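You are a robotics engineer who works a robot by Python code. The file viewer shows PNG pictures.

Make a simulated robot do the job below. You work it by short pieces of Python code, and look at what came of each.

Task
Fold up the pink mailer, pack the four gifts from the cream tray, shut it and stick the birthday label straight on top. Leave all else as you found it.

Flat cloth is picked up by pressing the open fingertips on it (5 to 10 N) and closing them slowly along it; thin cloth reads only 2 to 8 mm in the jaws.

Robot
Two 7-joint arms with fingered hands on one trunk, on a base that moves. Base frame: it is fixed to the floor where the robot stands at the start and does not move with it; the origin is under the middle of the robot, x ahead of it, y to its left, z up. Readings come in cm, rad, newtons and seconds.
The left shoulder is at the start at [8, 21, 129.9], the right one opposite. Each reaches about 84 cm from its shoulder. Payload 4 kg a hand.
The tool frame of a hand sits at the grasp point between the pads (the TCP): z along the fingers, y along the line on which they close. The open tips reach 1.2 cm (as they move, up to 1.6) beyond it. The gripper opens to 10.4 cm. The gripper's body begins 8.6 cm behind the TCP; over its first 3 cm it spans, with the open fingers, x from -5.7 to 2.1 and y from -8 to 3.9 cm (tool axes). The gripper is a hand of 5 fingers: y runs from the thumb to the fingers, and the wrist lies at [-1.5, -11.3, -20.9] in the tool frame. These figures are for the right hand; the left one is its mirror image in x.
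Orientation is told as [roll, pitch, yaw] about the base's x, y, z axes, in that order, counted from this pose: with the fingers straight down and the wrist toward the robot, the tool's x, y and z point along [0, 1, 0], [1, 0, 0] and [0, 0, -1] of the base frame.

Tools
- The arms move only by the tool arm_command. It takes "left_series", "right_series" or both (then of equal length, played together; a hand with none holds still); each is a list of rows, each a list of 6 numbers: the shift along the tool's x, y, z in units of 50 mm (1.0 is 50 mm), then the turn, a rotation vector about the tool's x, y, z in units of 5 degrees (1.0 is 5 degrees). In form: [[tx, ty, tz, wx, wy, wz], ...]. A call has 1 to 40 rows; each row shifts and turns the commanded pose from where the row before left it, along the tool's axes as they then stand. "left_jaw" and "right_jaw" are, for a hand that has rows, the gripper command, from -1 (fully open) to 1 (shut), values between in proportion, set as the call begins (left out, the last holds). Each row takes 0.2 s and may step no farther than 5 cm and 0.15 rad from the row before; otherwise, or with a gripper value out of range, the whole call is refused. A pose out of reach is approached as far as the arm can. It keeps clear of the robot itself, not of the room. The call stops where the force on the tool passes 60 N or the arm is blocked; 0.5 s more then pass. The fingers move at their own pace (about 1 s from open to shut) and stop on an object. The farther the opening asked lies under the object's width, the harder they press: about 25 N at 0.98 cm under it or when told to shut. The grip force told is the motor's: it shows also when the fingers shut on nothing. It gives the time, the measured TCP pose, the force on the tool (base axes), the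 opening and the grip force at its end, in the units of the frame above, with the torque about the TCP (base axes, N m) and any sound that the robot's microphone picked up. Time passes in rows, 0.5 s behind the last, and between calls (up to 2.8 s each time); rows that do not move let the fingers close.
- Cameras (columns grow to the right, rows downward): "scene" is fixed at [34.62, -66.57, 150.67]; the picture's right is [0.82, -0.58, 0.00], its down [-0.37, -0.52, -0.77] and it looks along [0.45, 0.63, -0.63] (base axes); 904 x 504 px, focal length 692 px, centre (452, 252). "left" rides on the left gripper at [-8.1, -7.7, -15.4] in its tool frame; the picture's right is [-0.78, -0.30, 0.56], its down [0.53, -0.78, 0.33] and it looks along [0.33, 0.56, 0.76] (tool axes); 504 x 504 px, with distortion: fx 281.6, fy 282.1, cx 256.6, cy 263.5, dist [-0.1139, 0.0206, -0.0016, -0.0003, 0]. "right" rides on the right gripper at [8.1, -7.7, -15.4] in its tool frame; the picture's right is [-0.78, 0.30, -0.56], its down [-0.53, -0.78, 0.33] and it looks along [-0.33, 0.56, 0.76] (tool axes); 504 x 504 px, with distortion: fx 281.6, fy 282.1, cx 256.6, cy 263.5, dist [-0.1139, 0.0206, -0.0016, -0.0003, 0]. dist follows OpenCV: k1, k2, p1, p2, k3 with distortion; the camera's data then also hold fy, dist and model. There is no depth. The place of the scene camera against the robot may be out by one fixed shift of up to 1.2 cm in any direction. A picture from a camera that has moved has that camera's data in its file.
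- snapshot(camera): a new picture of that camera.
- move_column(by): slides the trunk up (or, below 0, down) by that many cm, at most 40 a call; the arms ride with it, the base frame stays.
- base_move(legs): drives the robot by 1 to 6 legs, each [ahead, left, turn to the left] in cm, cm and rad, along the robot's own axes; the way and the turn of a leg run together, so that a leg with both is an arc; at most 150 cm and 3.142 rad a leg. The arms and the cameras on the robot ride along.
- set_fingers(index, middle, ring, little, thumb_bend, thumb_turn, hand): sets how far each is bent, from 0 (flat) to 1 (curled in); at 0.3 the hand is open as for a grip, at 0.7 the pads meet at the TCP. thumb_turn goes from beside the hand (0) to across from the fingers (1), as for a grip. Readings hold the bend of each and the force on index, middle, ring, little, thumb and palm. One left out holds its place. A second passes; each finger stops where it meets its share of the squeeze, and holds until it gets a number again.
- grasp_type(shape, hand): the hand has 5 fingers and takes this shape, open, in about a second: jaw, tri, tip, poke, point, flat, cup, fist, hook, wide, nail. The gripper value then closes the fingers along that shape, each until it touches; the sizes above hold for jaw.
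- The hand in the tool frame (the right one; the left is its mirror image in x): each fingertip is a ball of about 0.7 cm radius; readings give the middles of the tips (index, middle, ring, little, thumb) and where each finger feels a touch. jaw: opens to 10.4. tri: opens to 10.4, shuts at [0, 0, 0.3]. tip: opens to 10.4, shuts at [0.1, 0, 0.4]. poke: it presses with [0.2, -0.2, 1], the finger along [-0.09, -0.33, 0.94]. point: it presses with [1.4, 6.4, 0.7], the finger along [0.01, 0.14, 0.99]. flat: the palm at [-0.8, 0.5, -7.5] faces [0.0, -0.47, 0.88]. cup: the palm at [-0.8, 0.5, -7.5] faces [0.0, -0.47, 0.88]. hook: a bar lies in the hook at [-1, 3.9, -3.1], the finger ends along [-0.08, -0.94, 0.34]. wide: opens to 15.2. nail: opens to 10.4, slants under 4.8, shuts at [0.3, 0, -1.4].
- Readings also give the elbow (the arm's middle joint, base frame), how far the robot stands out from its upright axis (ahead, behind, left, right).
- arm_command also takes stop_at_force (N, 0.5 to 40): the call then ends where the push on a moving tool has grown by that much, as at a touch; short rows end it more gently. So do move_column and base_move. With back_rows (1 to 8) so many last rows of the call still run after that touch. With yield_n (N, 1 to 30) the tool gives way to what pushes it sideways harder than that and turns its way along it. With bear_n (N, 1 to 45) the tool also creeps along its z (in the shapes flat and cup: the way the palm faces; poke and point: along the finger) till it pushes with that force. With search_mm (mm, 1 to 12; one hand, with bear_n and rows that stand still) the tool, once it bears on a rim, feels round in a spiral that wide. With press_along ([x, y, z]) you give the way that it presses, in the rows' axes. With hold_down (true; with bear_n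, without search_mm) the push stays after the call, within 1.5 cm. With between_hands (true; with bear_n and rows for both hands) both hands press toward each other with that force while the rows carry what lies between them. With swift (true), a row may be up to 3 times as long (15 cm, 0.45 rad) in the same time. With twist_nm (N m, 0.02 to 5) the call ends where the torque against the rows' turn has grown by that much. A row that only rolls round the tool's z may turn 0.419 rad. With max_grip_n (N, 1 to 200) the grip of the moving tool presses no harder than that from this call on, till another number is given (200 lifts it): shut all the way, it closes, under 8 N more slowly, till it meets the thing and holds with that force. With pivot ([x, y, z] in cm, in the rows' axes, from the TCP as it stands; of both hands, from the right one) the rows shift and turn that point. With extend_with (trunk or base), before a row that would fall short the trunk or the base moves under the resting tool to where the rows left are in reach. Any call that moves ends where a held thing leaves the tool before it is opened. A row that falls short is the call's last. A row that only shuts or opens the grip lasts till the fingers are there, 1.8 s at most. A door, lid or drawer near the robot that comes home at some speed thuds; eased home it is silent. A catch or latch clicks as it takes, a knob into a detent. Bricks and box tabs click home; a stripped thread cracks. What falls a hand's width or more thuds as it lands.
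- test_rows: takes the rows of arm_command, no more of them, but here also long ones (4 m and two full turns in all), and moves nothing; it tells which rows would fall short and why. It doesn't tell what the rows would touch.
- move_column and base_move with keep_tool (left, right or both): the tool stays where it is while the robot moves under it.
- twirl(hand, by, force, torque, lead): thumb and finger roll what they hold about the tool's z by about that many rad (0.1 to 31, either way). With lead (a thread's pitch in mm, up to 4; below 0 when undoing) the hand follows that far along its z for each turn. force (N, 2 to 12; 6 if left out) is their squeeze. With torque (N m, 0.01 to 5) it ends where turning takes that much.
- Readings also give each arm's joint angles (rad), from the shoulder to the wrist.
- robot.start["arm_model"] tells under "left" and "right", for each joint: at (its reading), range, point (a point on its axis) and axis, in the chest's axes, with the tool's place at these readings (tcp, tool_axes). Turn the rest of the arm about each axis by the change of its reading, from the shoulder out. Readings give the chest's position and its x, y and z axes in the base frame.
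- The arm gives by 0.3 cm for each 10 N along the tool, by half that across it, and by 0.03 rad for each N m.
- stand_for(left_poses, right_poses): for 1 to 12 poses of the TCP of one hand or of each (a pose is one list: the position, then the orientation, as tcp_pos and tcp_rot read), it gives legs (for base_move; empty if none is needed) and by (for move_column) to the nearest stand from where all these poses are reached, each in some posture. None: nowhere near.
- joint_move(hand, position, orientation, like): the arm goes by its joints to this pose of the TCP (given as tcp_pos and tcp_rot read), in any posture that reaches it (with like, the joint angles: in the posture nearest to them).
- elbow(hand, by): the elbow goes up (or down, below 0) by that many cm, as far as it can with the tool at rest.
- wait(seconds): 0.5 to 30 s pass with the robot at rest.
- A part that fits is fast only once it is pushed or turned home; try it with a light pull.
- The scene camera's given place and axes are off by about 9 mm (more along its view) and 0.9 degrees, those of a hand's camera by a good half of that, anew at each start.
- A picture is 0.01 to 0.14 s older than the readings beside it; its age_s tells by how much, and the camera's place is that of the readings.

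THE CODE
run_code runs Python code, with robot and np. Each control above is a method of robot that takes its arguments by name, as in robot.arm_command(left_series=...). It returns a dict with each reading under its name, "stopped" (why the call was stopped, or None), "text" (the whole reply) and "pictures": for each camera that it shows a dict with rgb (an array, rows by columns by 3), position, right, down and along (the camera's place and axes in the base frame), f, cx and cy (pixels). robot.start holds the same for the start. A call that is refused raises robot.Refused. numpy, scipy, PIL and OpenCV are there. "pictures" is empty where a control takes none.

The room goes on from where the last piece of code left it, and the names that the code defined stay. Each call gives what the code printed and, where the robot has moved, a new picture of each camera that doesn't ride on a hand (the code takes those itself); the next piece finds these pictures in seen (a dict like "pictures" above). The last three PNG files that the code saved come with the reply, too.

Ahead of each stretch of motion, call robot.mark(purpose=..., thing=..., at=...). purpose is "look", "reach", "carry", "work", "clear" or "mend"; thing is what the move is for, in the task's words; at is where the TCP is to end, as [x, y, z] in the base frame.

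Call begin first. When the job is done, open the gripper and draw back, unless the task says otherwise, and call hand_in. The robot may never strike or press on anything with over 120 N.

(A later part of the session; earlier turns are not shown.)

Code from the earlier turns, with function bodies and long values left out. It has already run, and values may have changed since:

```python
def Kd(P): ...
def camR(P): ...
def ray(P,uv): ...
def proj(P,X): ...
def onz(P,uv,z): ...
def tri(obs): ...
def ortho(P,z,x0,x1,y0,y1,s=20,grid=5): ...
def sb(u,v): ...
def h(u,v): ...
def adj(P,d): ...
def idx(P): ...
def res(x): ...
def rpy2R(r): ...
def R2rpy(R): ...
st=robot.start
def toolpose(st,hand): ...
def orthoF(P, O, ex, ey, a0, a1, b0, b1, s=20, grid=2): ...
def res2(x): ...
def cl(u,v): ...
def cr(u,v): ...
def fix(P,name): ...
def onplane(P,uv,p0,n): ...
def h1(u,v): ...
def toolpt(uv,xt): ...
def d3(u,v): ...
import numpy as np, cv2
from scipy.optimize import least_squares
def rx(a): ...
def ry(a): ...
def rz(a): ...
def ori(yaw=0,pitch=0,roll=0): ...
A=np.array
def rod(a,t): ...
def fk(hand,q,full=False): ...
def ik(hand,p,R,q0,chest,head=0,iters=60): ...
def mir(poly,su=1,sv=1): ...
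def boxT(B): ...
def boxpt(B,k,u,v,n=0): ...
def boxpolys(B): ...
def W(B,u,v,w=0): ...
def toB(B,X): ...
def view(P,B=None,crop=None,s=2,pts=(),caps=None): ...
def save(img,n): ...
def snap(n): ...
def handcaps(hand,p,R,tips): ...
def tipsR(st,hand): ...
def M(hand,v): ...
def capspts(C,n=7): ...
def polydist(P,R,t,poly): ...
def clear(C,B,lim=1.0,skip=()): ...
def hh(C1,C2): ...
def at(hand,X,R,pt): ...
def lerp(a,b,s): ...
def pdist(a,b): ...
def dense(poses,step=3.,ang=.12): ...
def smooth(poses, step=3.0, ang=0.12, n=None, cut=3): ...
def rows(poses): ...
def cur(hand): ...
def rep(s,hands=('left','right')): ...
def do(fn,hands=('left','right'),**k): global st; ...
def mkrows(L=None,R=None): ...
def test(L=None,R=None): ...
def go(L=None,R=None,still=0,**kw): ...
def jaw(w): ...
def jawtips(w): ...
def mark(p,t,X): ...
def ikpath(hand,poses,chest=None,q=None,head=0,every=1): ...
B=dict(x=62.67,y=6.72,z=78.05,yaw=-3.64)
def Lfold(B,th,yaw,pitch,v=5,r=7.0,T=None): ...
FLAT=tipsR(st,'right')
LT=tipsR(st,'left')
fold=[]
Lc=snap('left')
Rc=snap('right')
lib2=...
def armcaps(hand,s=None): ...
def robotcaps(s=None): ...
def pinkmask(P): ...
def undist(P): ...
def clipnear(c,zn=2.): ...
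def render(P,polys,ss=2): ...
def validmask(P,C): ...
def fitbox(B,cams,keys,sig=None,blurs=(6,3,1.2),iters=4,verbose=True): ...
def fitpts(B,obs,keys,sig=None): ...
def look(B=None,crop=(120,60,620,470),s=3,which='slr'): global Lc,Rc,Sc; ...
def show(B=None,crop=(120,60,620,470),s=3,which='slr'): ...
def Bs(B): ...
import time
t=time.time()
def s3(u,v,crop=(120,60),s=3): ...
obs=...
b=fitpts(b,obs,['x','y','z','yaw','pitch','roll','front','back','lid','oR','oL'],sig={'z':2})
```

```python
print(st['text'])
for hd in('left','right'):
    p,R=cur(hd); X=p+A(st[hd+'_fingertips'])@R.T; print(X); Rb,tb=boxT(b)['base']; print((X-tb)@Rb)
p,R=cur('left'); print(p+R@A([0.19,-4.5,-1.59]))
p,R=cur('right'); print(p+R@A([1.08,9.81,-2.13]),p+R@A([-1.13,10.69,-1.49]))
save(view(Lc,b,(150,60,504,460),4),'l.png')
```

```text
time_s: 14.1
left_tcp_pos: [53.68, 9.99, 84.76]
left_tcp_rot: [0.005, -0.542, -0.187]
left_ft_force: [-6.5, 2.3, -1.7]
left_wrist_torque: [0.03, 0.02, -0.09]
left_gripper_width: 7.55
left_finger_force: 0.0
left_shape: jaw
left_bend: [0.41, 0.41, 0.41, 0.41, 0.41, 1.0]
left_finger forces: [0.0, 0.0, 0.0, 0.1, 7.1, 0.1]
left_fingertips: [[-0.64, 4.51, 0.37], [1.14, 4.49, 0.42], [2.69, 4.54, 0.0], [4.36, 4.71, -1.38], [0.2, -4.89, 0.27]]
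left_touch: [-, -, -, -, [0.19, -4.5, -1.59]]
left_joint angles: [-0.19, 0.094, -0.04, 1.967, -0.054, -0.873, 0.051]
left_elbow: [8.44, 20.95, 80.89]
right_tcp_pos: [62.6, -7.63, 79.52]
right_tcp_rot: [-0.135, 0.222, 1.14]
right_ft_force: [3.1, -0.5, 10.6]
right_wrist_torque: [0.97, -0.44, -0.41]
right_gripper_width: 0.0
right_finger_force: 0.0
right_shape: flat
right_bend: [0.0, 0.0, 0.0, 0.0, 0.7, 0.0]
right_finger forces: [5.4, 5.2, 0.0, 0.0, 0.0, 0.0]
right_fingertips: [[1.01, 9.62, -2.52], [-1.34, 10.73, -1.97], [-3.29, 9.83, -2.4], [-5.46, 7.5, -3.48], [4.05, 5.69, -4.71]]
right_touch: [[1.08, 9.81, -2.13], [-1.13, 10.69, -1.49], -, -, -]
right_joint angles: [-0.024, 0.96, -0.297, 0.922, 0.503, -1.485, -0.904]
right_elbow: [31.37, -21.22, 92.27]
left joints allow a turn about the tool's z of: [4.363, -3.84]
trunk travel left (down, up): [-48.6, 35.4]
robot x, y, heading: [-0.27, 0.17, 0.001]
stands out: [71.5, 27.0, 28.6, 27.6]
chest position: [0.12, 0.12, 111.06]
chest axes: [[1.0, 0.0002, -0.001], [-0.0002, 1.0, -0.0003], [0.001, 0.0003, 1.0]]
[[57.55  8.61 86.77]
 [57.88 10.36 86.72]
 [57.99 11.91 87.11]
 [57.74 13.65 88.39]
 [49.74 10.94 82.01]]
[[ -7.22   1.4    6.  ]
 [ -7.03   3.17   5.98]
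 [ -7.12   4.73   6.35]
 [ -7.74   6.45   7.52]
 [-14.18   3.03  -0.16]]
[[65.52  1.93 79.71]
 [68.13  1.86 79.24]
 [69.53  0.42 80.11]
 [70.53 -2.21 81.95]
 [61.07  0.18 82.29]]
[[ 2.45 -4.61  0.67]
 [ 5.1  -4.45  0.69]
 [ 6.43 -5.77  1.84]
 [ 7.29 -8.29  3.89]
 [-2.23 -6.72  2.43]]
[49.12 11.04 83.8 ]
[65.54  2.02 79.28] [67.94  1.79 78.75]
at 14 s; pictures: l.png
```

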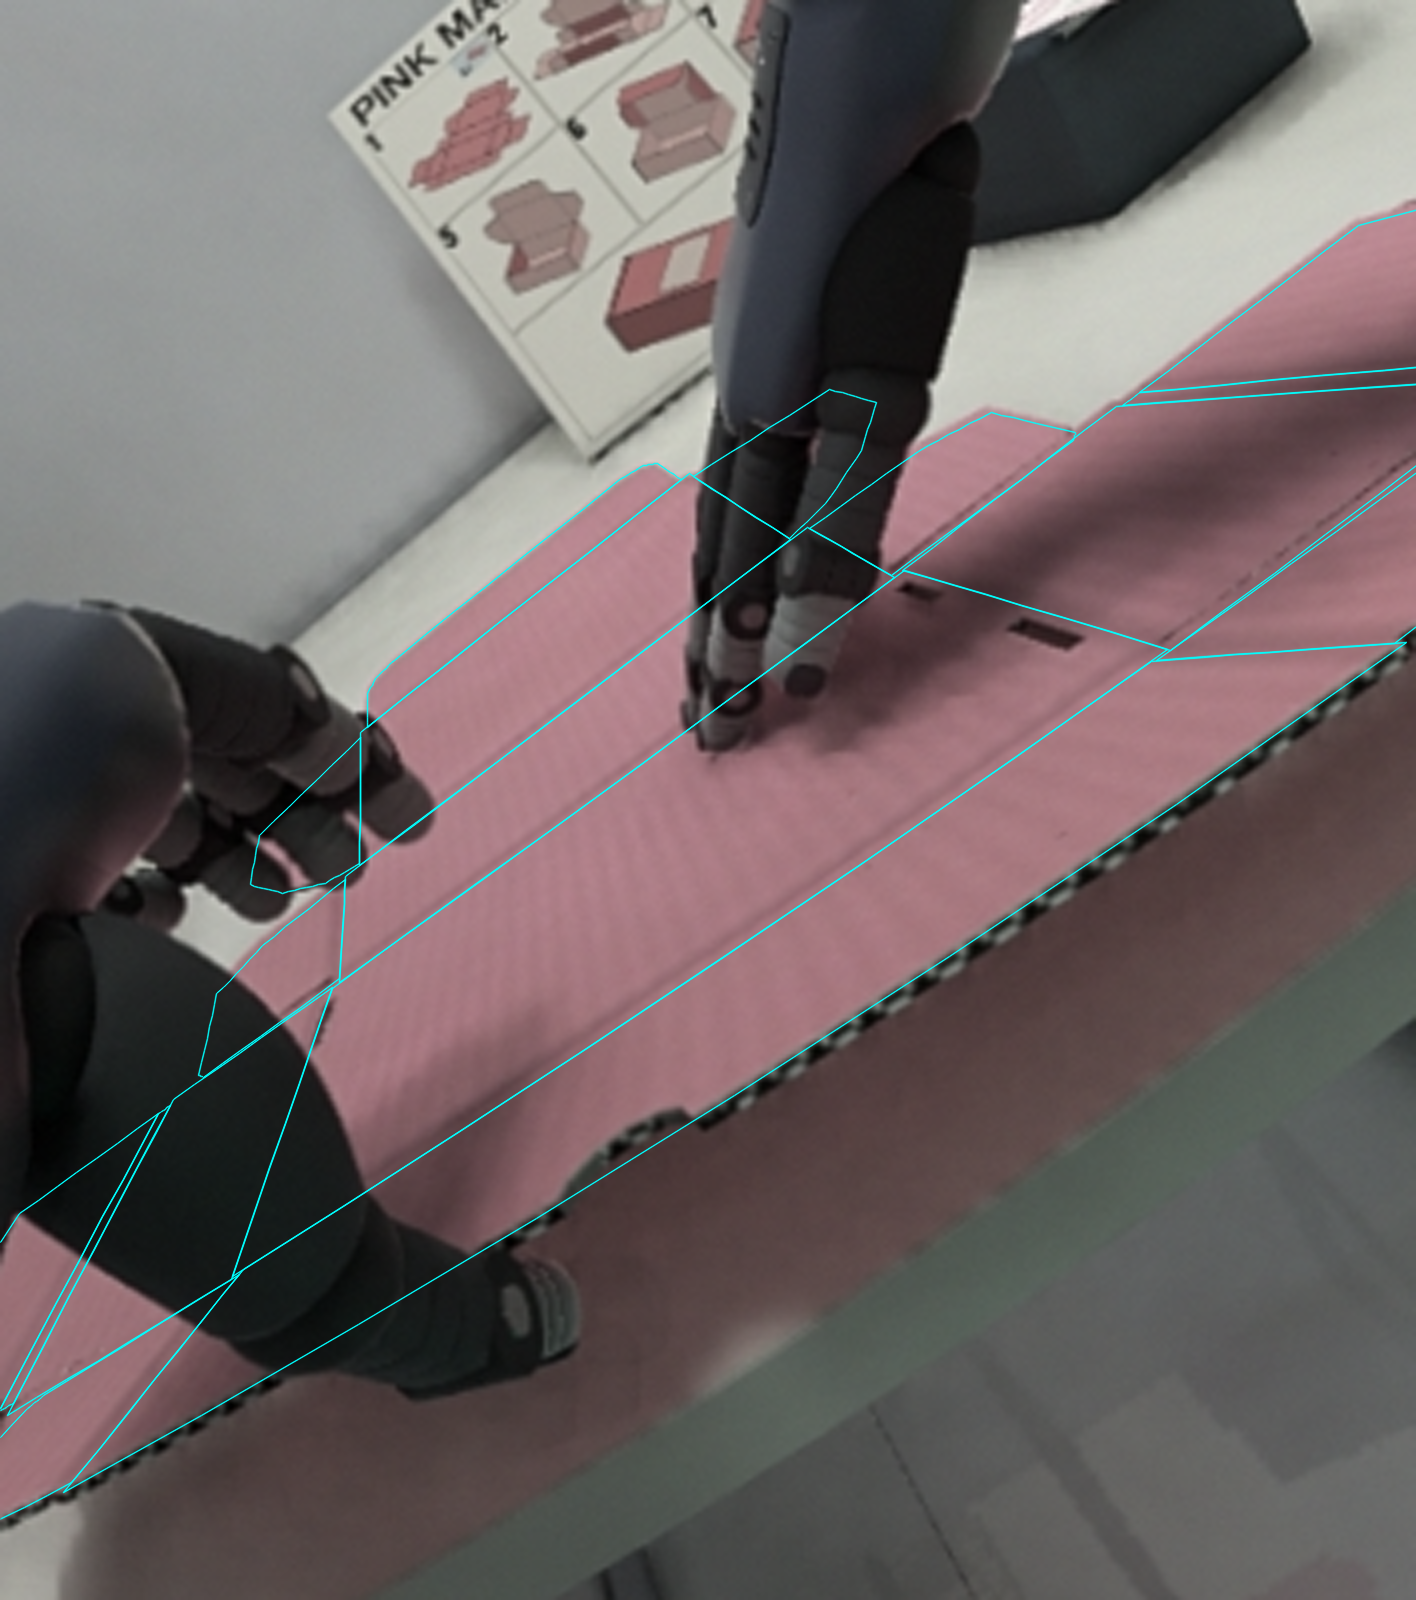

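```python
do('wait',seconds=0.6); print(st['left_wrist_torque'],st['right_wrist_torque'])
```

```text
t 14.7 stopped: None
  left p [53.66, 10.01, 84.77] rpy [  0.3 -31.1 -10.7] F [-8.7, 4.8, -0.7] w 7.73 ff [0.0, 0.0, 0.0, 0.0, 8.4, 0.0] elb [8.44, 20.95, 80.89] q [-0.19  0.09 -0.04  1.97 -0.05 -0.87  0.05]
  right p [62.74, -7.49, 79.58] rpy [-7.7 12.5 65.1] F [5.2, -0.6, 10.1] w 0.0 ff [5.9, 4.9, 0.0, 0.1, 0.0, 0.1] elb [31.37, -21.22, 92.27] q [-0.02  0.96 -0.3   0.92  0.5  -1.48 -0.9 ]
  > left_mean force: [-7.44, 3.34, -1.15]
  > left_touch: [-, -, -, -, [0.05, -4.39, -1.6]]
  > right_mean force: [4.79, -0.57, 10.41]
  > right_touch: [[1.1, 9.75, -1.97], [-0.88, 10.61, -1.41], -, -, -]
[0.02, 0.06, -0.09] [0.97, -0.42, -0.47]
at 15 s; pictures: scene
```

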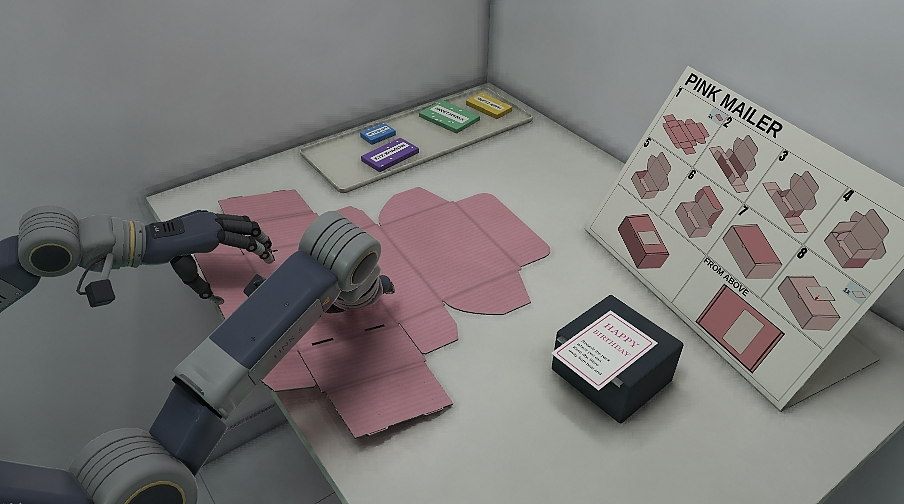

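```python
pr,Rr=cur('right'); T=FLAT.copy()
ti=pr+Rr@T[0]; print(ti)
b0=dict(x=63.0,y=6.7,z=78.15,yaw=-5)
for yw,pt,ro in[(66,14,-30),(68,8,-28),(72,10,-35),(75,5,-30),(70,0,-22),(72,14,-42)]:
    R2=ori(yw,pt,ro); po=at('right',[65.2,1.9,78.85],R2,T[0]); X=po[0]+T@R2.T
    CR=handcaps('right',*po,T)
    f=Lfold(b0,115,0,0,v=3,r=6.6)[0]; f2=Lfold(b0,75,-3,-17,v=3,r=6.6)[0]
    print(yw,pt,ro,np.round(toB(b0,X[4]),1),np.round(toB(b0,X[1]),1),clear(CR,dict(b0,front=115),1.5,skip=['base']),hh(CR,handcaps('left',*f,LT)),hh(CR,handcaps('left',*f2,LT)))
    ikpath('right',[po])
```

```text
[65.58  2.14 79.64]
66 14 -30 [-2.1 -6.9  2.2] [ 5.  -4.2  1.3] [('front', 'thumb1', 0.17), ('eFR', 'thumb1', 0.13), ('table', 'idx3', 0.11)] (5.5, 'wrist', 'cam') (8.4, 'mid1', 'idx3')
0 e 0.0 q [-0.01  0.77 -0.4   1.22  0.28 -1.32 -0.97] elb [ 27. -22.  88.] wr [ 52. -10. 101.]
68 8 -28 [-2.  -7.2  2. ] [ 5.  -4.2  1.3] [('front', 'palm', 0.5), ('eFR', 'thumb1', 0.26), ('table', 'idx3', 0.11)] (6.7, 'mid2', 'idx3') (8.9, 'idx2', 'idx3')
0 e 0.0 q [ 0.01  0.72 -0.33  1.22  0.38 -1.25 -1.06] elb [ 26. -22.  87.] wr [ 52. -13.  99.]
72 10 -35 [-1.9 -7.5  1.6] [ 4.8 -4.   1.5] [('front', 'palm', 0.34), ('eFR', 'thumb1', 0.36), ('table', 'idx3', 0.11)] (6.4, 'mid2', 'idx3') (8.5, 'mid1', 'idx3')
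0 e 0.01 q [ 0.02  0.7  -0.36  1.25  0.35 -1.2  -1.17] elb [ 26. -22.  87.] wr [ 52. -12.  99.]
75 5 -30 [-1.7 -7.8  1.6] [ 4.9 -3.9  1.4] [('front', 'palm', 1.22), ('eFR', 'thumb1', 1.08), ('table', 'idx3', 0.11)] (6.6, 'mid3', 'idx3') (9.0, 'mid2', 'idx3')
0 e 0.0 q [ 0.03  0.72 -0.29  1.17  0.5  -1.2  -1.28] elb [ 26. -22.  87.] wr [ 53. -15.  98.]
70 0 -22 [-1.8 -7.5  1.8] [ 5.  -4.2  1.2] [('front', 'palm', 1.36), ('eFR', 'thumb1', 0.8), ('table', 'idx3', 0.11)] (7.0, 'mid3', 'idx3') (9.2, 'idx2', 'idx3')
0 e 0.0 q [ 0.03  0.71 -0.23  1.14  0.55 -1.22 -1.18] elb [ 26. -22.  87.] wr [ 54. -16.  97.]
72 14 -42 [-1.9 -7.6  1.5] [ 4.7 -3.8  1.7] [('front', 'palm', -0.14), ('eFR', 'thumb1', -0.03), ('table', 'idx3', 0.11)] (6.2, 'mid2', 'idx3') (8.0, 'mid1', 'idx3')
0 e 0.03 q [ 0.03  0.68 -0.43  1.31  0.25 -1.17 -1.18] elb [ 25. -22.  87.] wr [ 50. -11.  99.]
at 15 s; pictures: none, as the robot has not moved
```

```python
from scipy.optimize import brentq
for yw in (68,76):
  for pt in (-12,-7,-2,3):
    def dz(ro):
        R2=ori(yw,pt,ro); return (R2@(T[4]-T[0]))[2]+.15
    ro=brentq(dz,-70,0); R2=ori(yw,pt,ro); po=at('right',[65.2,1.9,78.85],R2,T[0]); X=po[0]+T@R2.T
    CR=handcaps('right',*po,T)
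    print(yw,pt,round(ro),np.round(toB(b0,X[4]),1),clear(CR,dict(b0,front=115),1.5,skip=['base']),clear(CR,dict(b0,front=100),1.5,skip=['base']),hh(CR,handcaps('left',*f,LT)),np.round(CR[-1][1]))
    ikpath('right',[po])
```

```text
68 -12 -28 [-2.1 -7.4  0.5] [('front', 'palm', 1.38), ('eFR', 'palm', -1.37), ('oR', 'thumb2', 0.15), ('table', 'thumb2', -0.27)] [('eFR', 'wrist', -0.65), ('oR', 'thumb2', 0.15), ('table', 'thumb2', -0.27)] (6.9, 'mid3', 'idx3') [ 46. -11.  84.]
0 e 0.01 q [ 0.04  0.53 -0.17  1.23  0.68 -0.96 -1.32] elb [ 21. -22.  84.] wr [ 50. -18.  92.]
68 -7 -34 [-2.1 -7.3  0.5] [('front', 'palm', 0.63), ('eFR', 'palm', -1.39), ('oR', 'thumb2', 0.55), ('table', 'thumb3', -0.1)] [('eFR', 'palm', -0.62), ('oR', 'thumb2', 0.55), ('table', 'thumb3', -0.1)] (6.8, 'mid3', 'idx3') [ 46. -10.  84.]
0 e 0.01 q [ 0.04  0.52 -0.23  1.3   0.53 -0.95 -1.25] elb [ 21. -22.  84.] wr [ 49. -16.  93.]
68 -2 -39 [-2.1 -7.3  0.5] [('front', 'palm', -0.08), ('eFR', 'thumb1', -1.4), ('oR', 'thumb2', 0.94), ('table', 'thumb3', -0.1)] [('front', 'palm', 1.3), ('eFR', 'palm', -0.9), ('oR', 'thumb2', 0.94), ('table', 'thumb3', -0.1)] (6.6, 'mid3', 'idx3') [ 45. -10.  85.]
0 e 0.0 q [ 0.04  0.51 -0.3   1.36  0.39 -0.95 -1.2 ] elb [ 21. -22.  84.] wr [ 48. -14.  94.]
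68 3 -45 [-2.1 -7.3  0.5] [('front', 'palm', -0.84), ('eFR', 'palm', -1.42), ('oR', 'thumb2', 1.25), ('table', 'thumb3', -0.1)] [('front', 'palm', 0.56), ('eFR', 'palm', -0.86), ('oR', 'thumb2', 1.25), ('table', 'thumb3', -0.1)] (6.4, 'mid3', 'idx3') [45. -9. 85.]
0 e 0.0 q [ 0.04  0.52 -0.36  1.39  0.26 -0.95 -1.16] elb [ 21. -22.  84.] wr [ 47. -13.  95.]
76 -12 -28 [-1.6 -8.   0.5] [('eFR', 'palm', 0.51), ('oR', 'thumb2', -0.04), ('table', 'thumb2', -0.27)] [('eFR', 'wrist', 1.07), ('oR', 'thumb2', -0.04), ('table', 'thumb2', -0.27)] (6.6, 'mid3', 'idx3') [ 48. -14.  84.]
0 e 0.0 q [ 0.06  0.62 -0.14  1.09  0.82 -1.05 -1.54] elb [ 24. -22.  86.] wr [ 53. -20.  92.]
76 -7 -34 [-1.7 -8.   0.5] [('eFR', 'palm', -0.19), ('oR', 'thumb2', 0.3), ('table', 'thumb3', -0.1)] [('eFR', 'wrist', 0.75), ('oR', 'thumb2', 0.3), ('table', 'thumb3', -0.1)] (6.5, 'mid3', 'idx3') [ 48. -13.  84.]
0 e 0.0 q [ 0.06  0.6  -0.2   1.18  0.7  -1.01 -1.48] elb [ 23. -22.  85.] wr [ 52. -18.  93.]
76 -2 -39 [-1.7 -7.9  0.5] [('front', 'palm', 1.11), ('eFR', 'palm', -0.62), ('oR', 'thumb2', 0.63), ('table', 'thumb3', -0.1)] [('eFR', 'palm', 0.74), ('oR', 'thumb2', 0.63), ('table', 'thumb3', -0.1)] (6.3, 'mid3', 'idx3') [ 47. -12.  85.]
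0 e 0.0 q [ 0.07  0.58 -0.26  1.26  0.58 -0.99 -1.44] elb [ 23. -22.  85.] wr [ 51. -17.  94.]
76 3 -45 [-1.7 -8.   0.5] [('front', 'palm', 0.43), ('eFR', 'palm', -0.77), ('oR', 'thumb2', 0.89), ('table', 'thumb3', -0.1)] [('eFR', 'palm', 0.37), ('oR', 'thumb2', 0.89), ('table', 'thumb3', -0.1)] (6.2, 'mid3', 'idx3') [ 47. -12.  85.]
0 e 0.01 q [ 0.07  0.57 -0.33  1.31  0.46 -0.97 -1.41] elb [ 22. -23.  85.] wr [ 50. -15.  95.]
at 15 s; pictures: none, as the robot has not moved
```

```python
b0=dict(x=62.6,y=6.7,z=78.15,yaw=-5)
f=Lfold(b0,115,0,0,v=3,r=6.6)[0]; f2=Lfold(b0,75,-3,-17,v=3,r=6.6)[0]
for u,yw,pt,ro in[(-1.5,85,15,-5),(-1.5,90,15,-5),(-1,85,20,-5),(-1,90,10,-7),(-.5,82,15,-5)]:
    R2=ori(yw,pt,ro); po=at('right',W(b0,u,-5,.7),R2,T[0]); X=po[0]+T@R2.T
    CR=handcaps('right',*po,T)
    print(u,yw,pt,ro,np.round(toB(b0,X[4]),1),np.round(toB(b0,X[1]),1),clear(CR,dict(b0,front=115),1.5,skip=['base']),hh(CR,handcaps('left',*f,LT)),hh(CR,handcaps('left',*f2,LT)),hh(CR,handcaps('left',*cur('left'),LT)))
    ikpath('right',[po])
```

```text
-1.5 85 15 -5 [-4.6 -8.3  3.7] [ 0.8 -4.1  0.3] [('front', 'thumb3', 0.13), ('eFR', 'thumb1', 0.15), ('table', 'mid3', -0.28)] (7.4, 'ring3', 'idx3') (8.3, 'mid2', 'idx3') (8.9, 'idx2', 'idx3')
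0 e 0.0 q [-0.    1.03 -0.35  0.8   0.64 -1.58 -1.23] elb [ 33. -22.  94.] wr [ 60. -14. 102.]
-1.5 90 15 -5 [-4.3 -8.6  3.7] [ 0.7 -3.9  0.3] [('front', 'thumb3', 0.4), ('eFR', 'thumb2', 0.77), ('table', 'mid3', -0.28)] (7.1, 'ring3', 'idx3') (8.2, 'mid2', 'idx3') (8.9, 'idx2', 'idx3')
0 e 0.0 q [-0.02  1.08 -0.35  0.69  0.67 -1.57 -1.34] elb [ 33. -21.  95.] wr [ 62. -14. 102.]
-1 85 20 -5 [-4.1 -8.   4. ] [ 1.3 -4.1  0.2] [('front', 'thumb3', 0.46), ('eFR', 'thumb2', 0.58), ('table', 'mid3', -0.35)] (7.3, 'mid2', 'idx3') (8.1, 'mid1', 'idx3') (8.8, 'idx2', 'idx3')
0 e 0.0 q [-0.04  1.09 -0.39  0.74  0.6  -1.6  -1.2 ] elb [ 34. -21.  96.] wr [ 61. -12. 104.]
-1 90 10 -7 [-3.8 -8.8  3.3] [ 1.2 -3.9  0.5] [('front', 'thumb3', 0.98), ('eFR', 'thumb2', 1.34), ('table', 'mid3', -0.12)] (7.0, 'ring3', 'idx3') (8.4, 'mid2', 'idx3') (9.3, 'idx2', 'idx3')
0 e 0.01 q [ 0.01  1.05 -0.31  0.7   0.71 -1.53 -1.4 ] elb [ 33. -22.  94.] wr [ 62. -16. 101.]
-0.5 82 15 -5 [-3.7 -8.2  3.7] [ 1.8 -4.2  0.3] [('front', 'thumb3', 0.88), ('eFR', 'thumb1', 0.75), ('table', 'mid3', -0.28)] (7.3, 'mid2', 'idx3') (8.6, 'mid2', 'idx3') (9.2, 'idx2', 'idx3')
0 e 0.03 q [-0.01  1.03 -0.34  0.78  0.62 -1.56 -1.19] elb [ 33. -21.  94.] wr [ 61. -14. 102.]
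at 15 s; pictures: none, as the robot has not moved
```

```python
pr,Rr=cur('right'); pl,Rl=cur('left'); T=FLAT
R2=ori(87,12,-10)
above=at('right',W(b0,0.0,-5,3.4),R2,T[0]); print(np.round(toB(b0,above[0]+T@R2.T),1))
pathR=[(pr,Rr),(pr+[0,0,-.1],Rr),(pr+[0,0,.0],Rr),(pr+[0,0,.3],Rr)]+smooth([(pr+[0,0,.3],Rr),(pr+[0,0,2.3],Rr),(above[0]+[0,0,.5],R2),above],step=1.5,ang=.09,cut=1)[1:]
pathL=[(pl,Rl),(pl+[-.3,0,0],Rl),(pl+[-.6,0,0],Rl)]
mark('mend','base of the pink mailer',at('right',W(b0,-.8,-5,.7),R2,T[0])[0])
go(L=pathL,R=pathR)
look(b)
```

```text
[[-0.  -5.   3.4]
 [ 2.2 -4.   3.3]
 [ 4.4 -4.5  4.1]
 [ 6.4 -6.5  5.9]
 [-3.1 -8.6  6. ]]
t 17.4 stopped: None
  left p [53.26, 9.77, 84.62] rpy [  0.1 -31.3 -10.7] F [-0.7, 0.1, -2.3] w 7.79 ff [0.0, 0.1, 0.0, 0.0, 1.9, 0.1] elb [8.18, 21.17, 80.97] q [-0.2   0.07 -0.04  1.98 -0.07 -0.86  0.06]
  right p [62.97, -8.41, 80.79] rpy [-9.1 13.3 88.2] F [1.3, 0.2, 3.5] w 0.0 ff [0.7, 3.0, 0.1, 0.1, 0.0, 0.1] elb [33.1, -21.57, 94.28] q [ 0.    1.05 -0.31  0.81  0.64 -1.58 -1.33]
  > left_touch: [-, -, -, -, [0.0, -4.22, -1.28]]
  > right_touch: [[1.38, 10.01, -2.16], [-1.04, 10.8, -1.51], -, -, -]
  > left joints allow a turn about the tool's z of: [4.538, -3.84]
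  > right joints allow a turn about the tool's z of: [3.142, -0.524]
  err left [ 0.2  -0.24 -0.15] 0.3
  err right [-0.24 -0.15 -0.68] 1.8
at 17 s; pictures: scene, s.png, l.png, r.png
```

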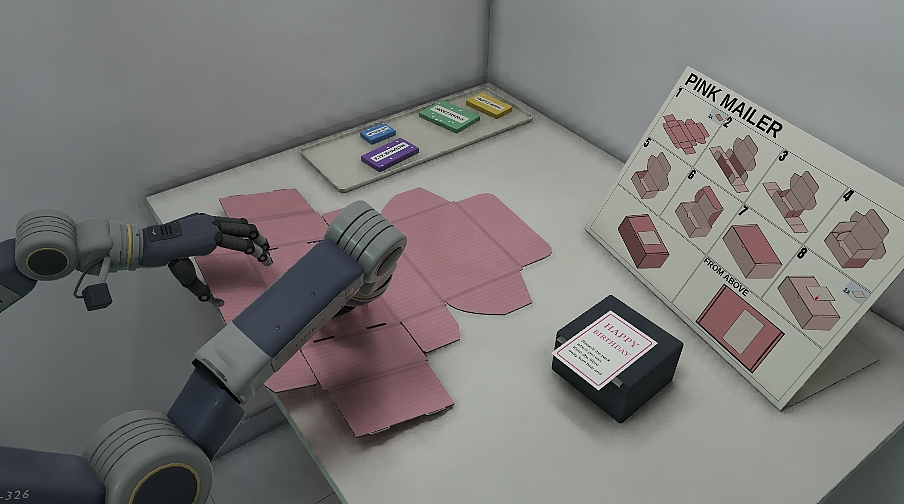

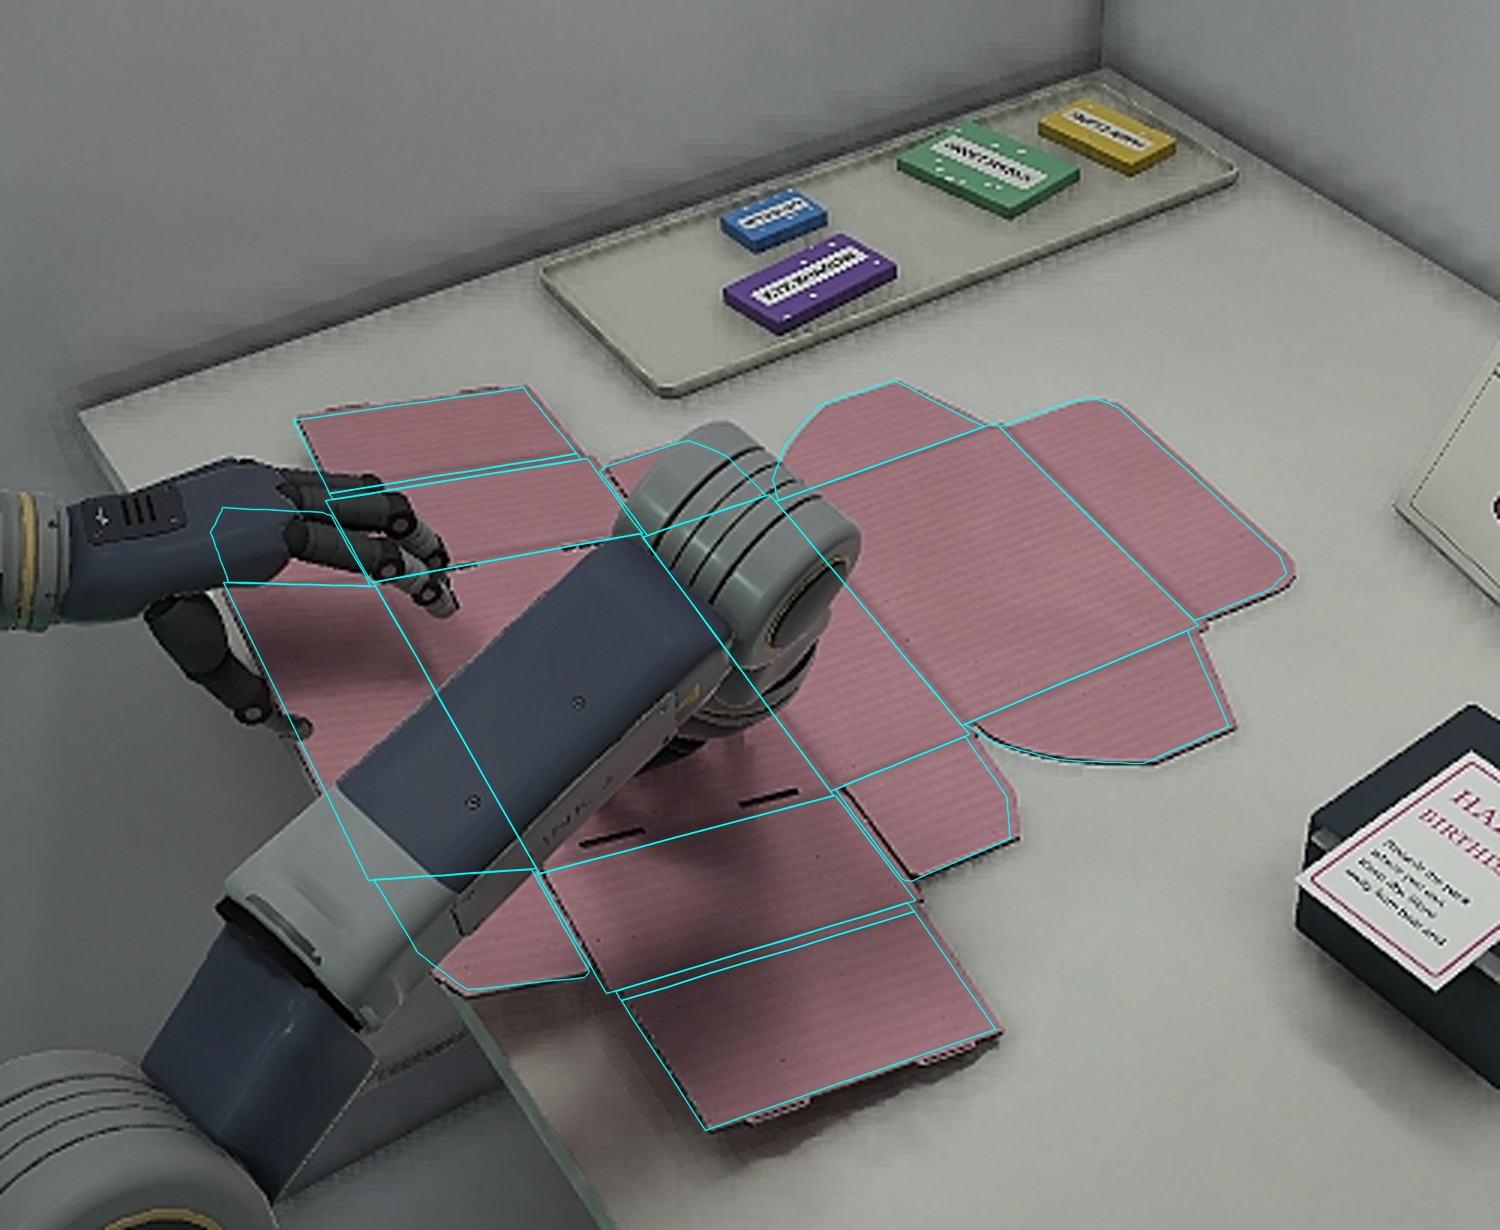

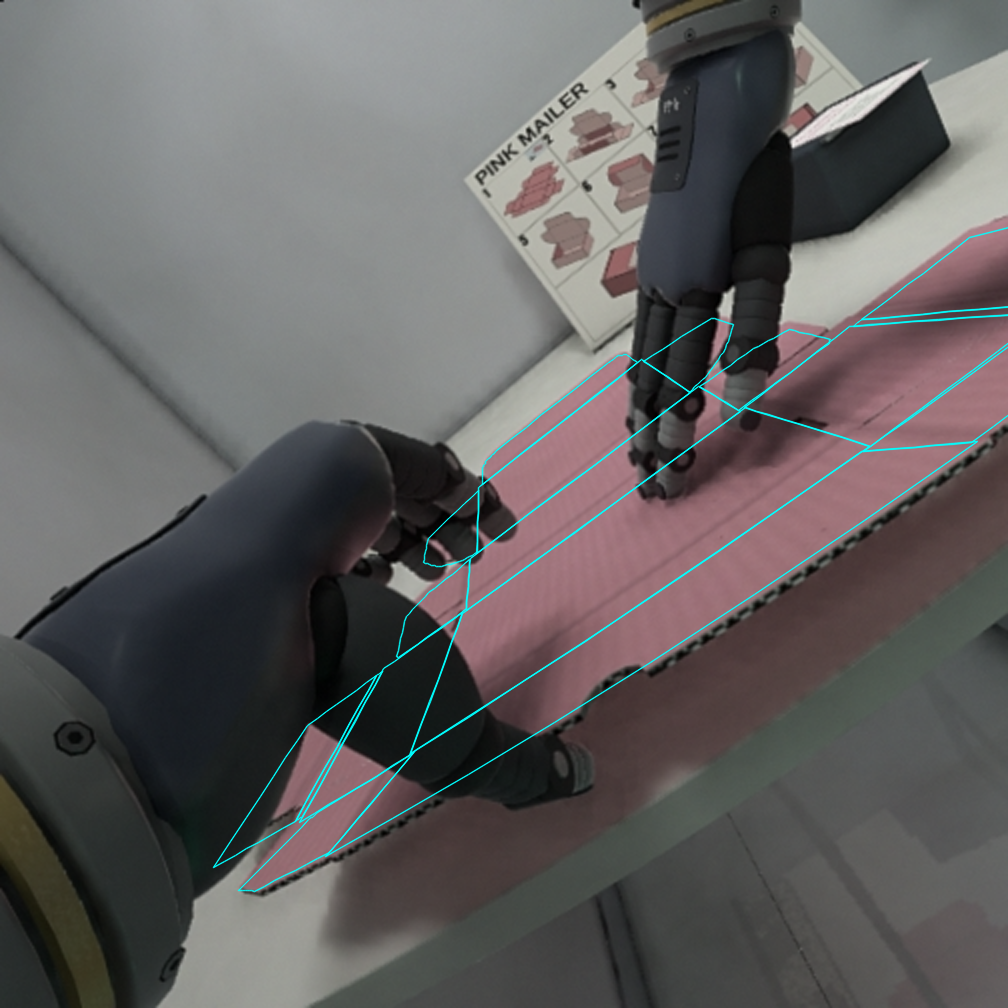

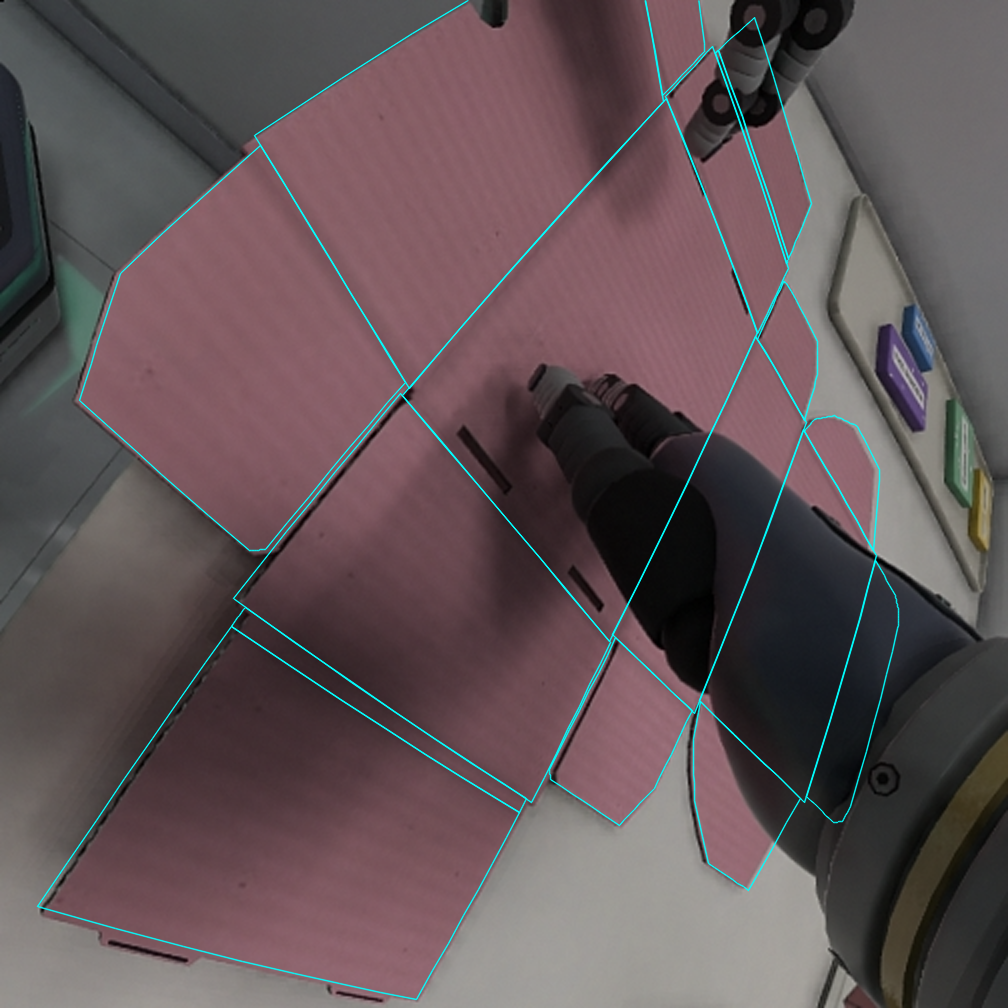

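```python
pr,Rr=cur('right'); print(pr+T@Rr.T)
tgt=at('right',[61.6,1.9,78.55],ori(88,12,-11),T[0]); print(tgt[0]+T@tgt[1].T)
t2=(tgt[0]+[0,0,-.8],tgt[1])
go(R=dense([(pr,Rr),tgt,t2],step=.3,ang=.03),stop_at_force=11)
print(st['left_ft_force'],st['left_finger forces'])
pr,Rr=cur('right'); print(pr+tipsR(st,'right')@Rr.T)
look(dict(b0,front=40,x=63))
```

```text
[[61.75  1.55 80.67]
 [64.06  2.42 80.47]
 [66.16  1.72 81.34]
 [68.04 -0.35 83.16]
 [58.43 -1.8  83.38]]
[[61.6   1.9  78.55]
 [63.91  2.78 78.44]
 [65.98  2.07 79.37]
 [67.8  -0.03 81.2 ]
 [58.21 -1.53 81.08]]
t 20.1 stopped: None
  right p [62.98, -7.9, 78.47] rpy [-11.   10.5  88. ] F [1.5, -2.1, 11.9] w 0.0 ff [6.5, 4.9, 0.0, 0.0, 0.0, 0.1] elb [31.85, -21.73, 92.83] q [ 0.01  0.98 -0.3   0.83  0.66 -1.5  -1.37]
  > left_touch: [-, -, -, -, [-0.01, -4.01, 0.15]]
  > right_touch: [[1.31, 9.66, -1.84], [-0.98, 10.89, -1.66], -, -, -]
  > right joints allow a turn about the tool's z of: [2.443, -0.524]
  err right [0.12 0.16 0.77] 1.5
[-2.7, 0.6, -3.0] [0.0, 0.1, 0.0, 0.0, 3.5, 0.0]
[[61.7   2.04 78.83]
 [63.91  3.11 78.72]
 [66.11  2.21 79.62]
 [68.08  0.04 81.48]
 [58.33 -1.44 81.22]]
at 20 s; pictures: scene, s.png, l.png, r.png
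```

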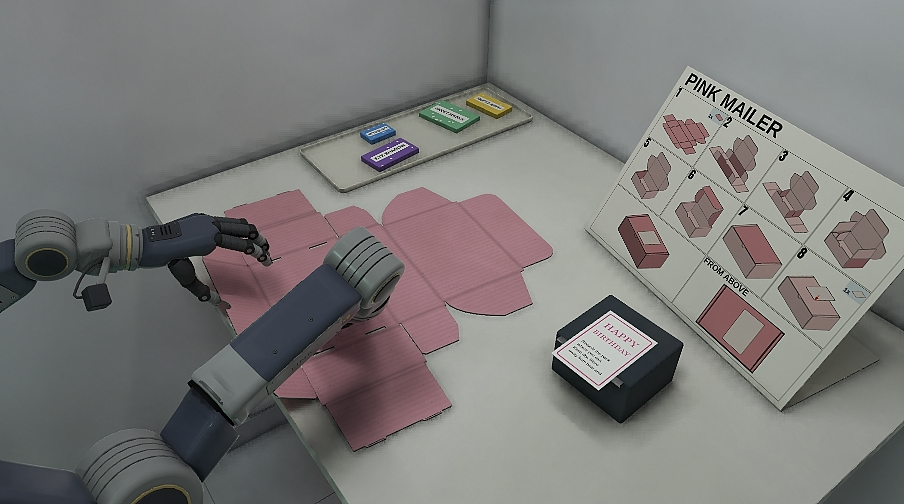

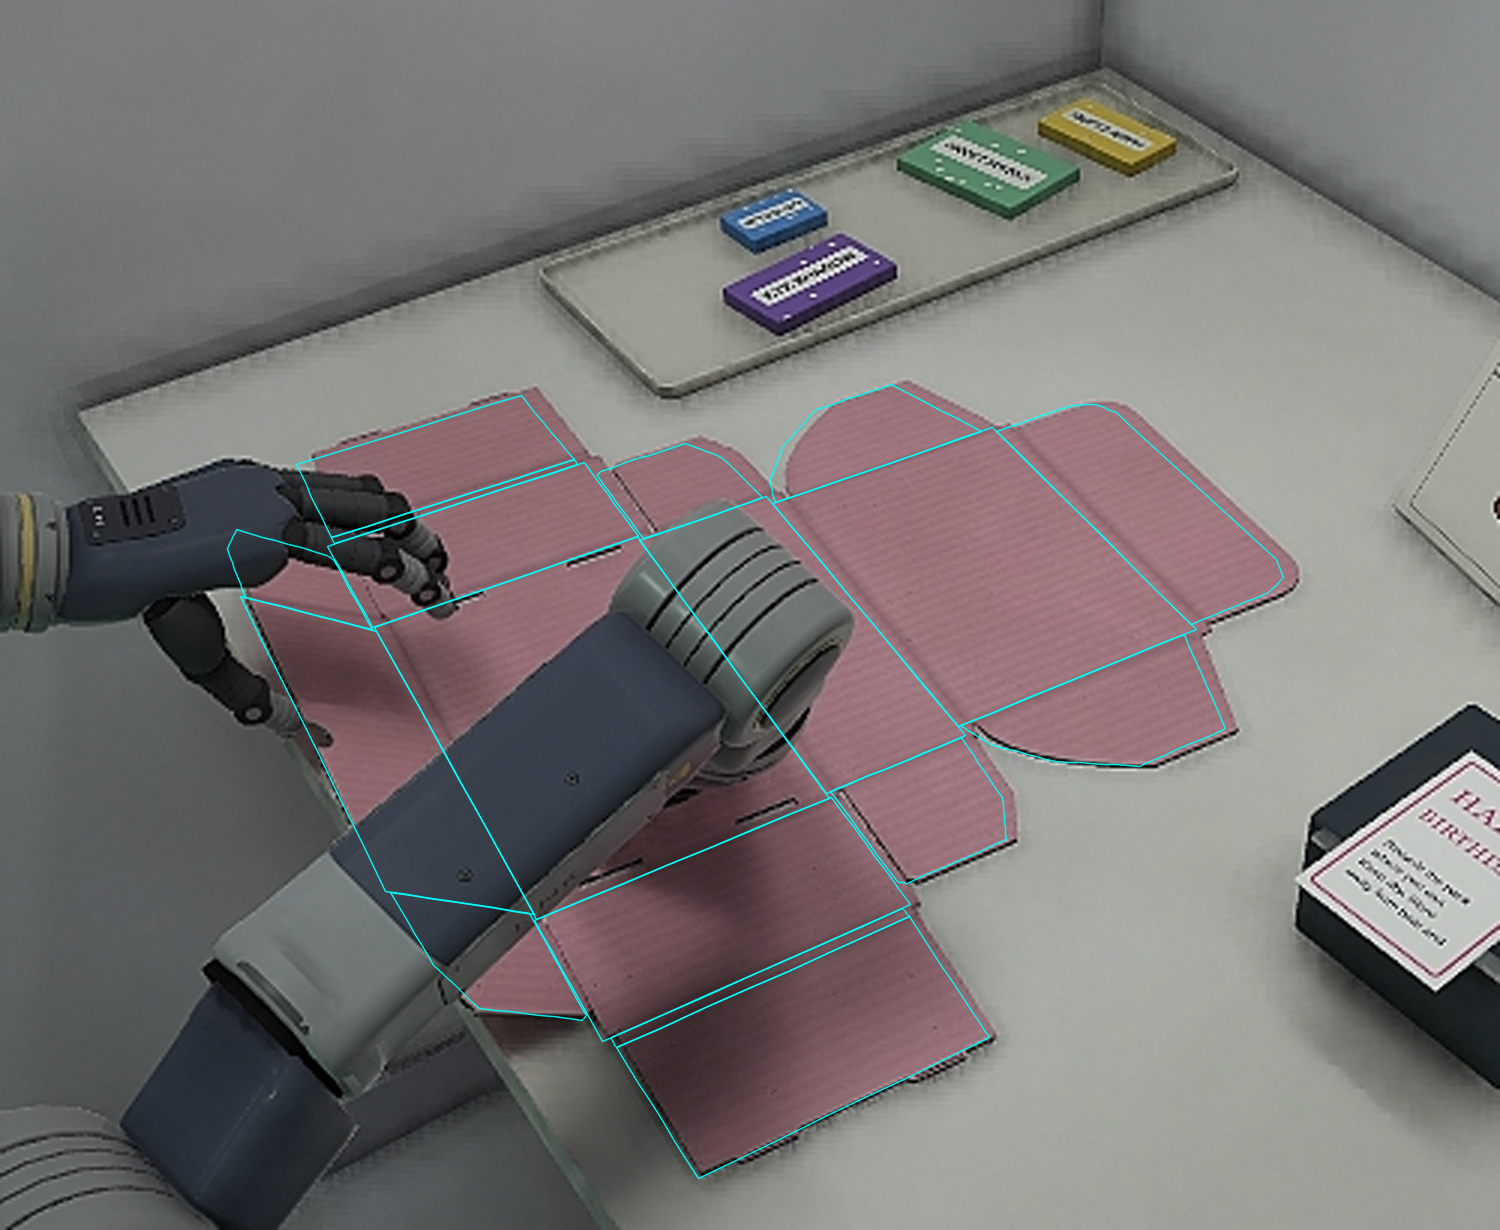

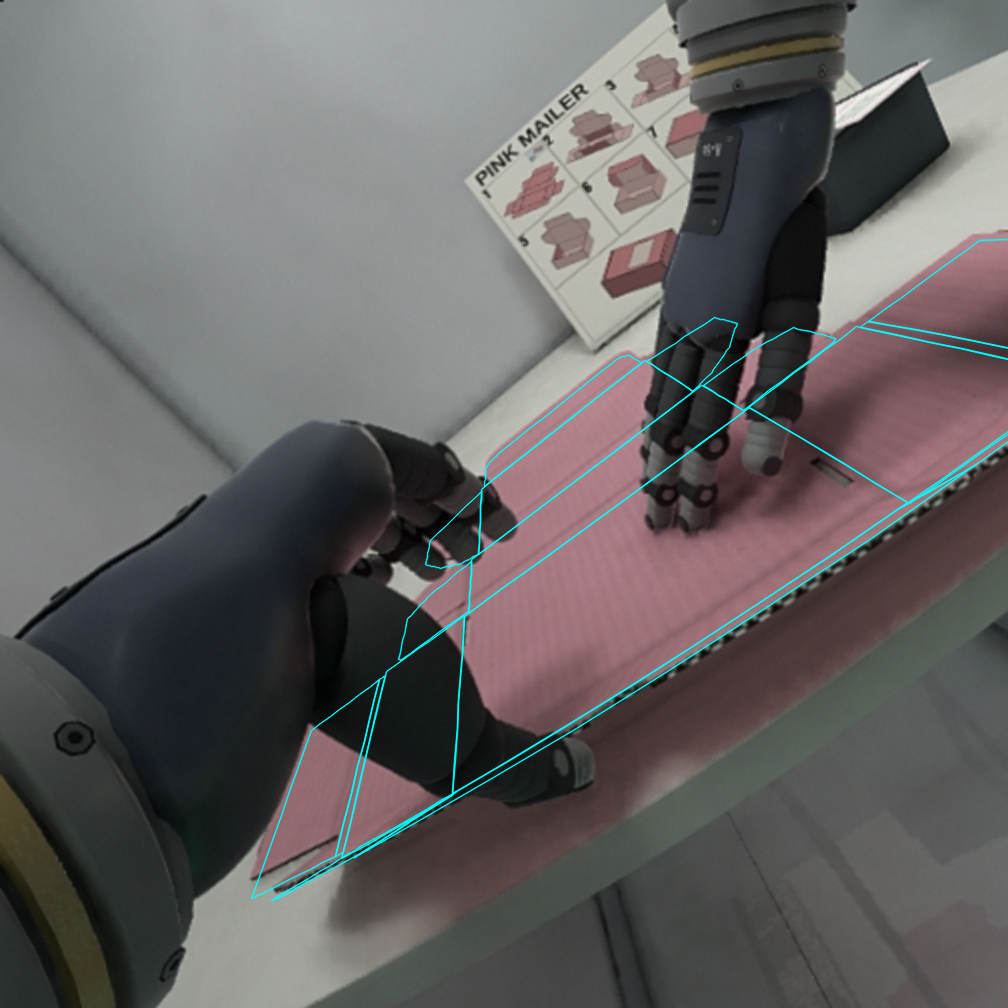

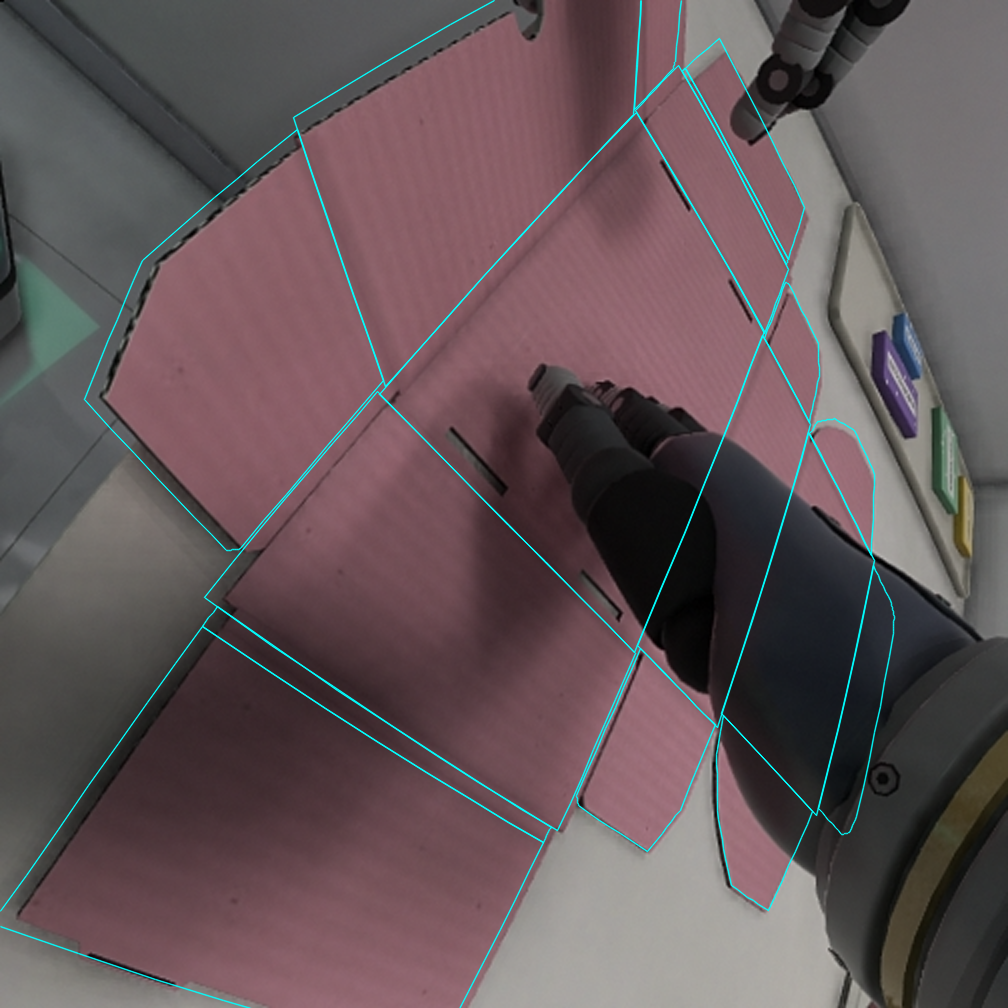

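```python
def pinkmask(P):
    im=cv2.GaussianBlur(P['rgb'],(3,3),0).astype(np.float32); r,g,b=im[...,0],im[...,1],im[...,2]
    a=(r-g)/(r+1); c=(b-g)/(r+1)
    m=np.clip((a+c*1.5-.235)/.05,0,1)*(b<r)*(r>30)
    m=cv2.morphologyEx(m,cv2.MORPH_CLOSE,np.ones((3,3),np.uint8))
    return cv2.dilate(m,np.ones((2,2),np.uint8))*0+m
B=fitbox(dict(b0,x=63.7,front=38),[Sc,Lc,Rc],['x','y','yaw','front'],blurs=(3,1.2),iters=3)
save((np.hstack([pinkmask(Sc)[:,100:620],pinkmask(Lc),pinkmask(Rc)])*255).astype(np.uint8),'m.png')
show(B,which='r')
pl,Rl=cur('left'); print(toB(B,pl+Rl@tipsR(st,'left')[4]*A([1,1,1])))
print(clear(handcaps('right',*cur('right'),FLAT),dict(B,front=115),1.5),clear(handcaps('right',*cur('right'),FLAT),dict(B,front=108),1.5))
```

```text
fit {'x': (63.7, 0.02), 'y': (6.75, 0.02), 'yaw': (-5.76, 0.06), 'front': (37.5, 0.18)} res 668.7
[-14.46   2.32   3.78]
[('base', 'mid3', -0.24), ('front', 'thumb3', 0.45), ('eFR', 'thumb1', 0.57), ('table', 'mid3', -0.03)] [('base', 'mid3', -0.24), ('front', 'thumb3', 0.93), ('eFR', 'thumb2', 1.35), ('table', 'mid3', -0.03)]
at 20 s; pictures: m.png, r.png
```

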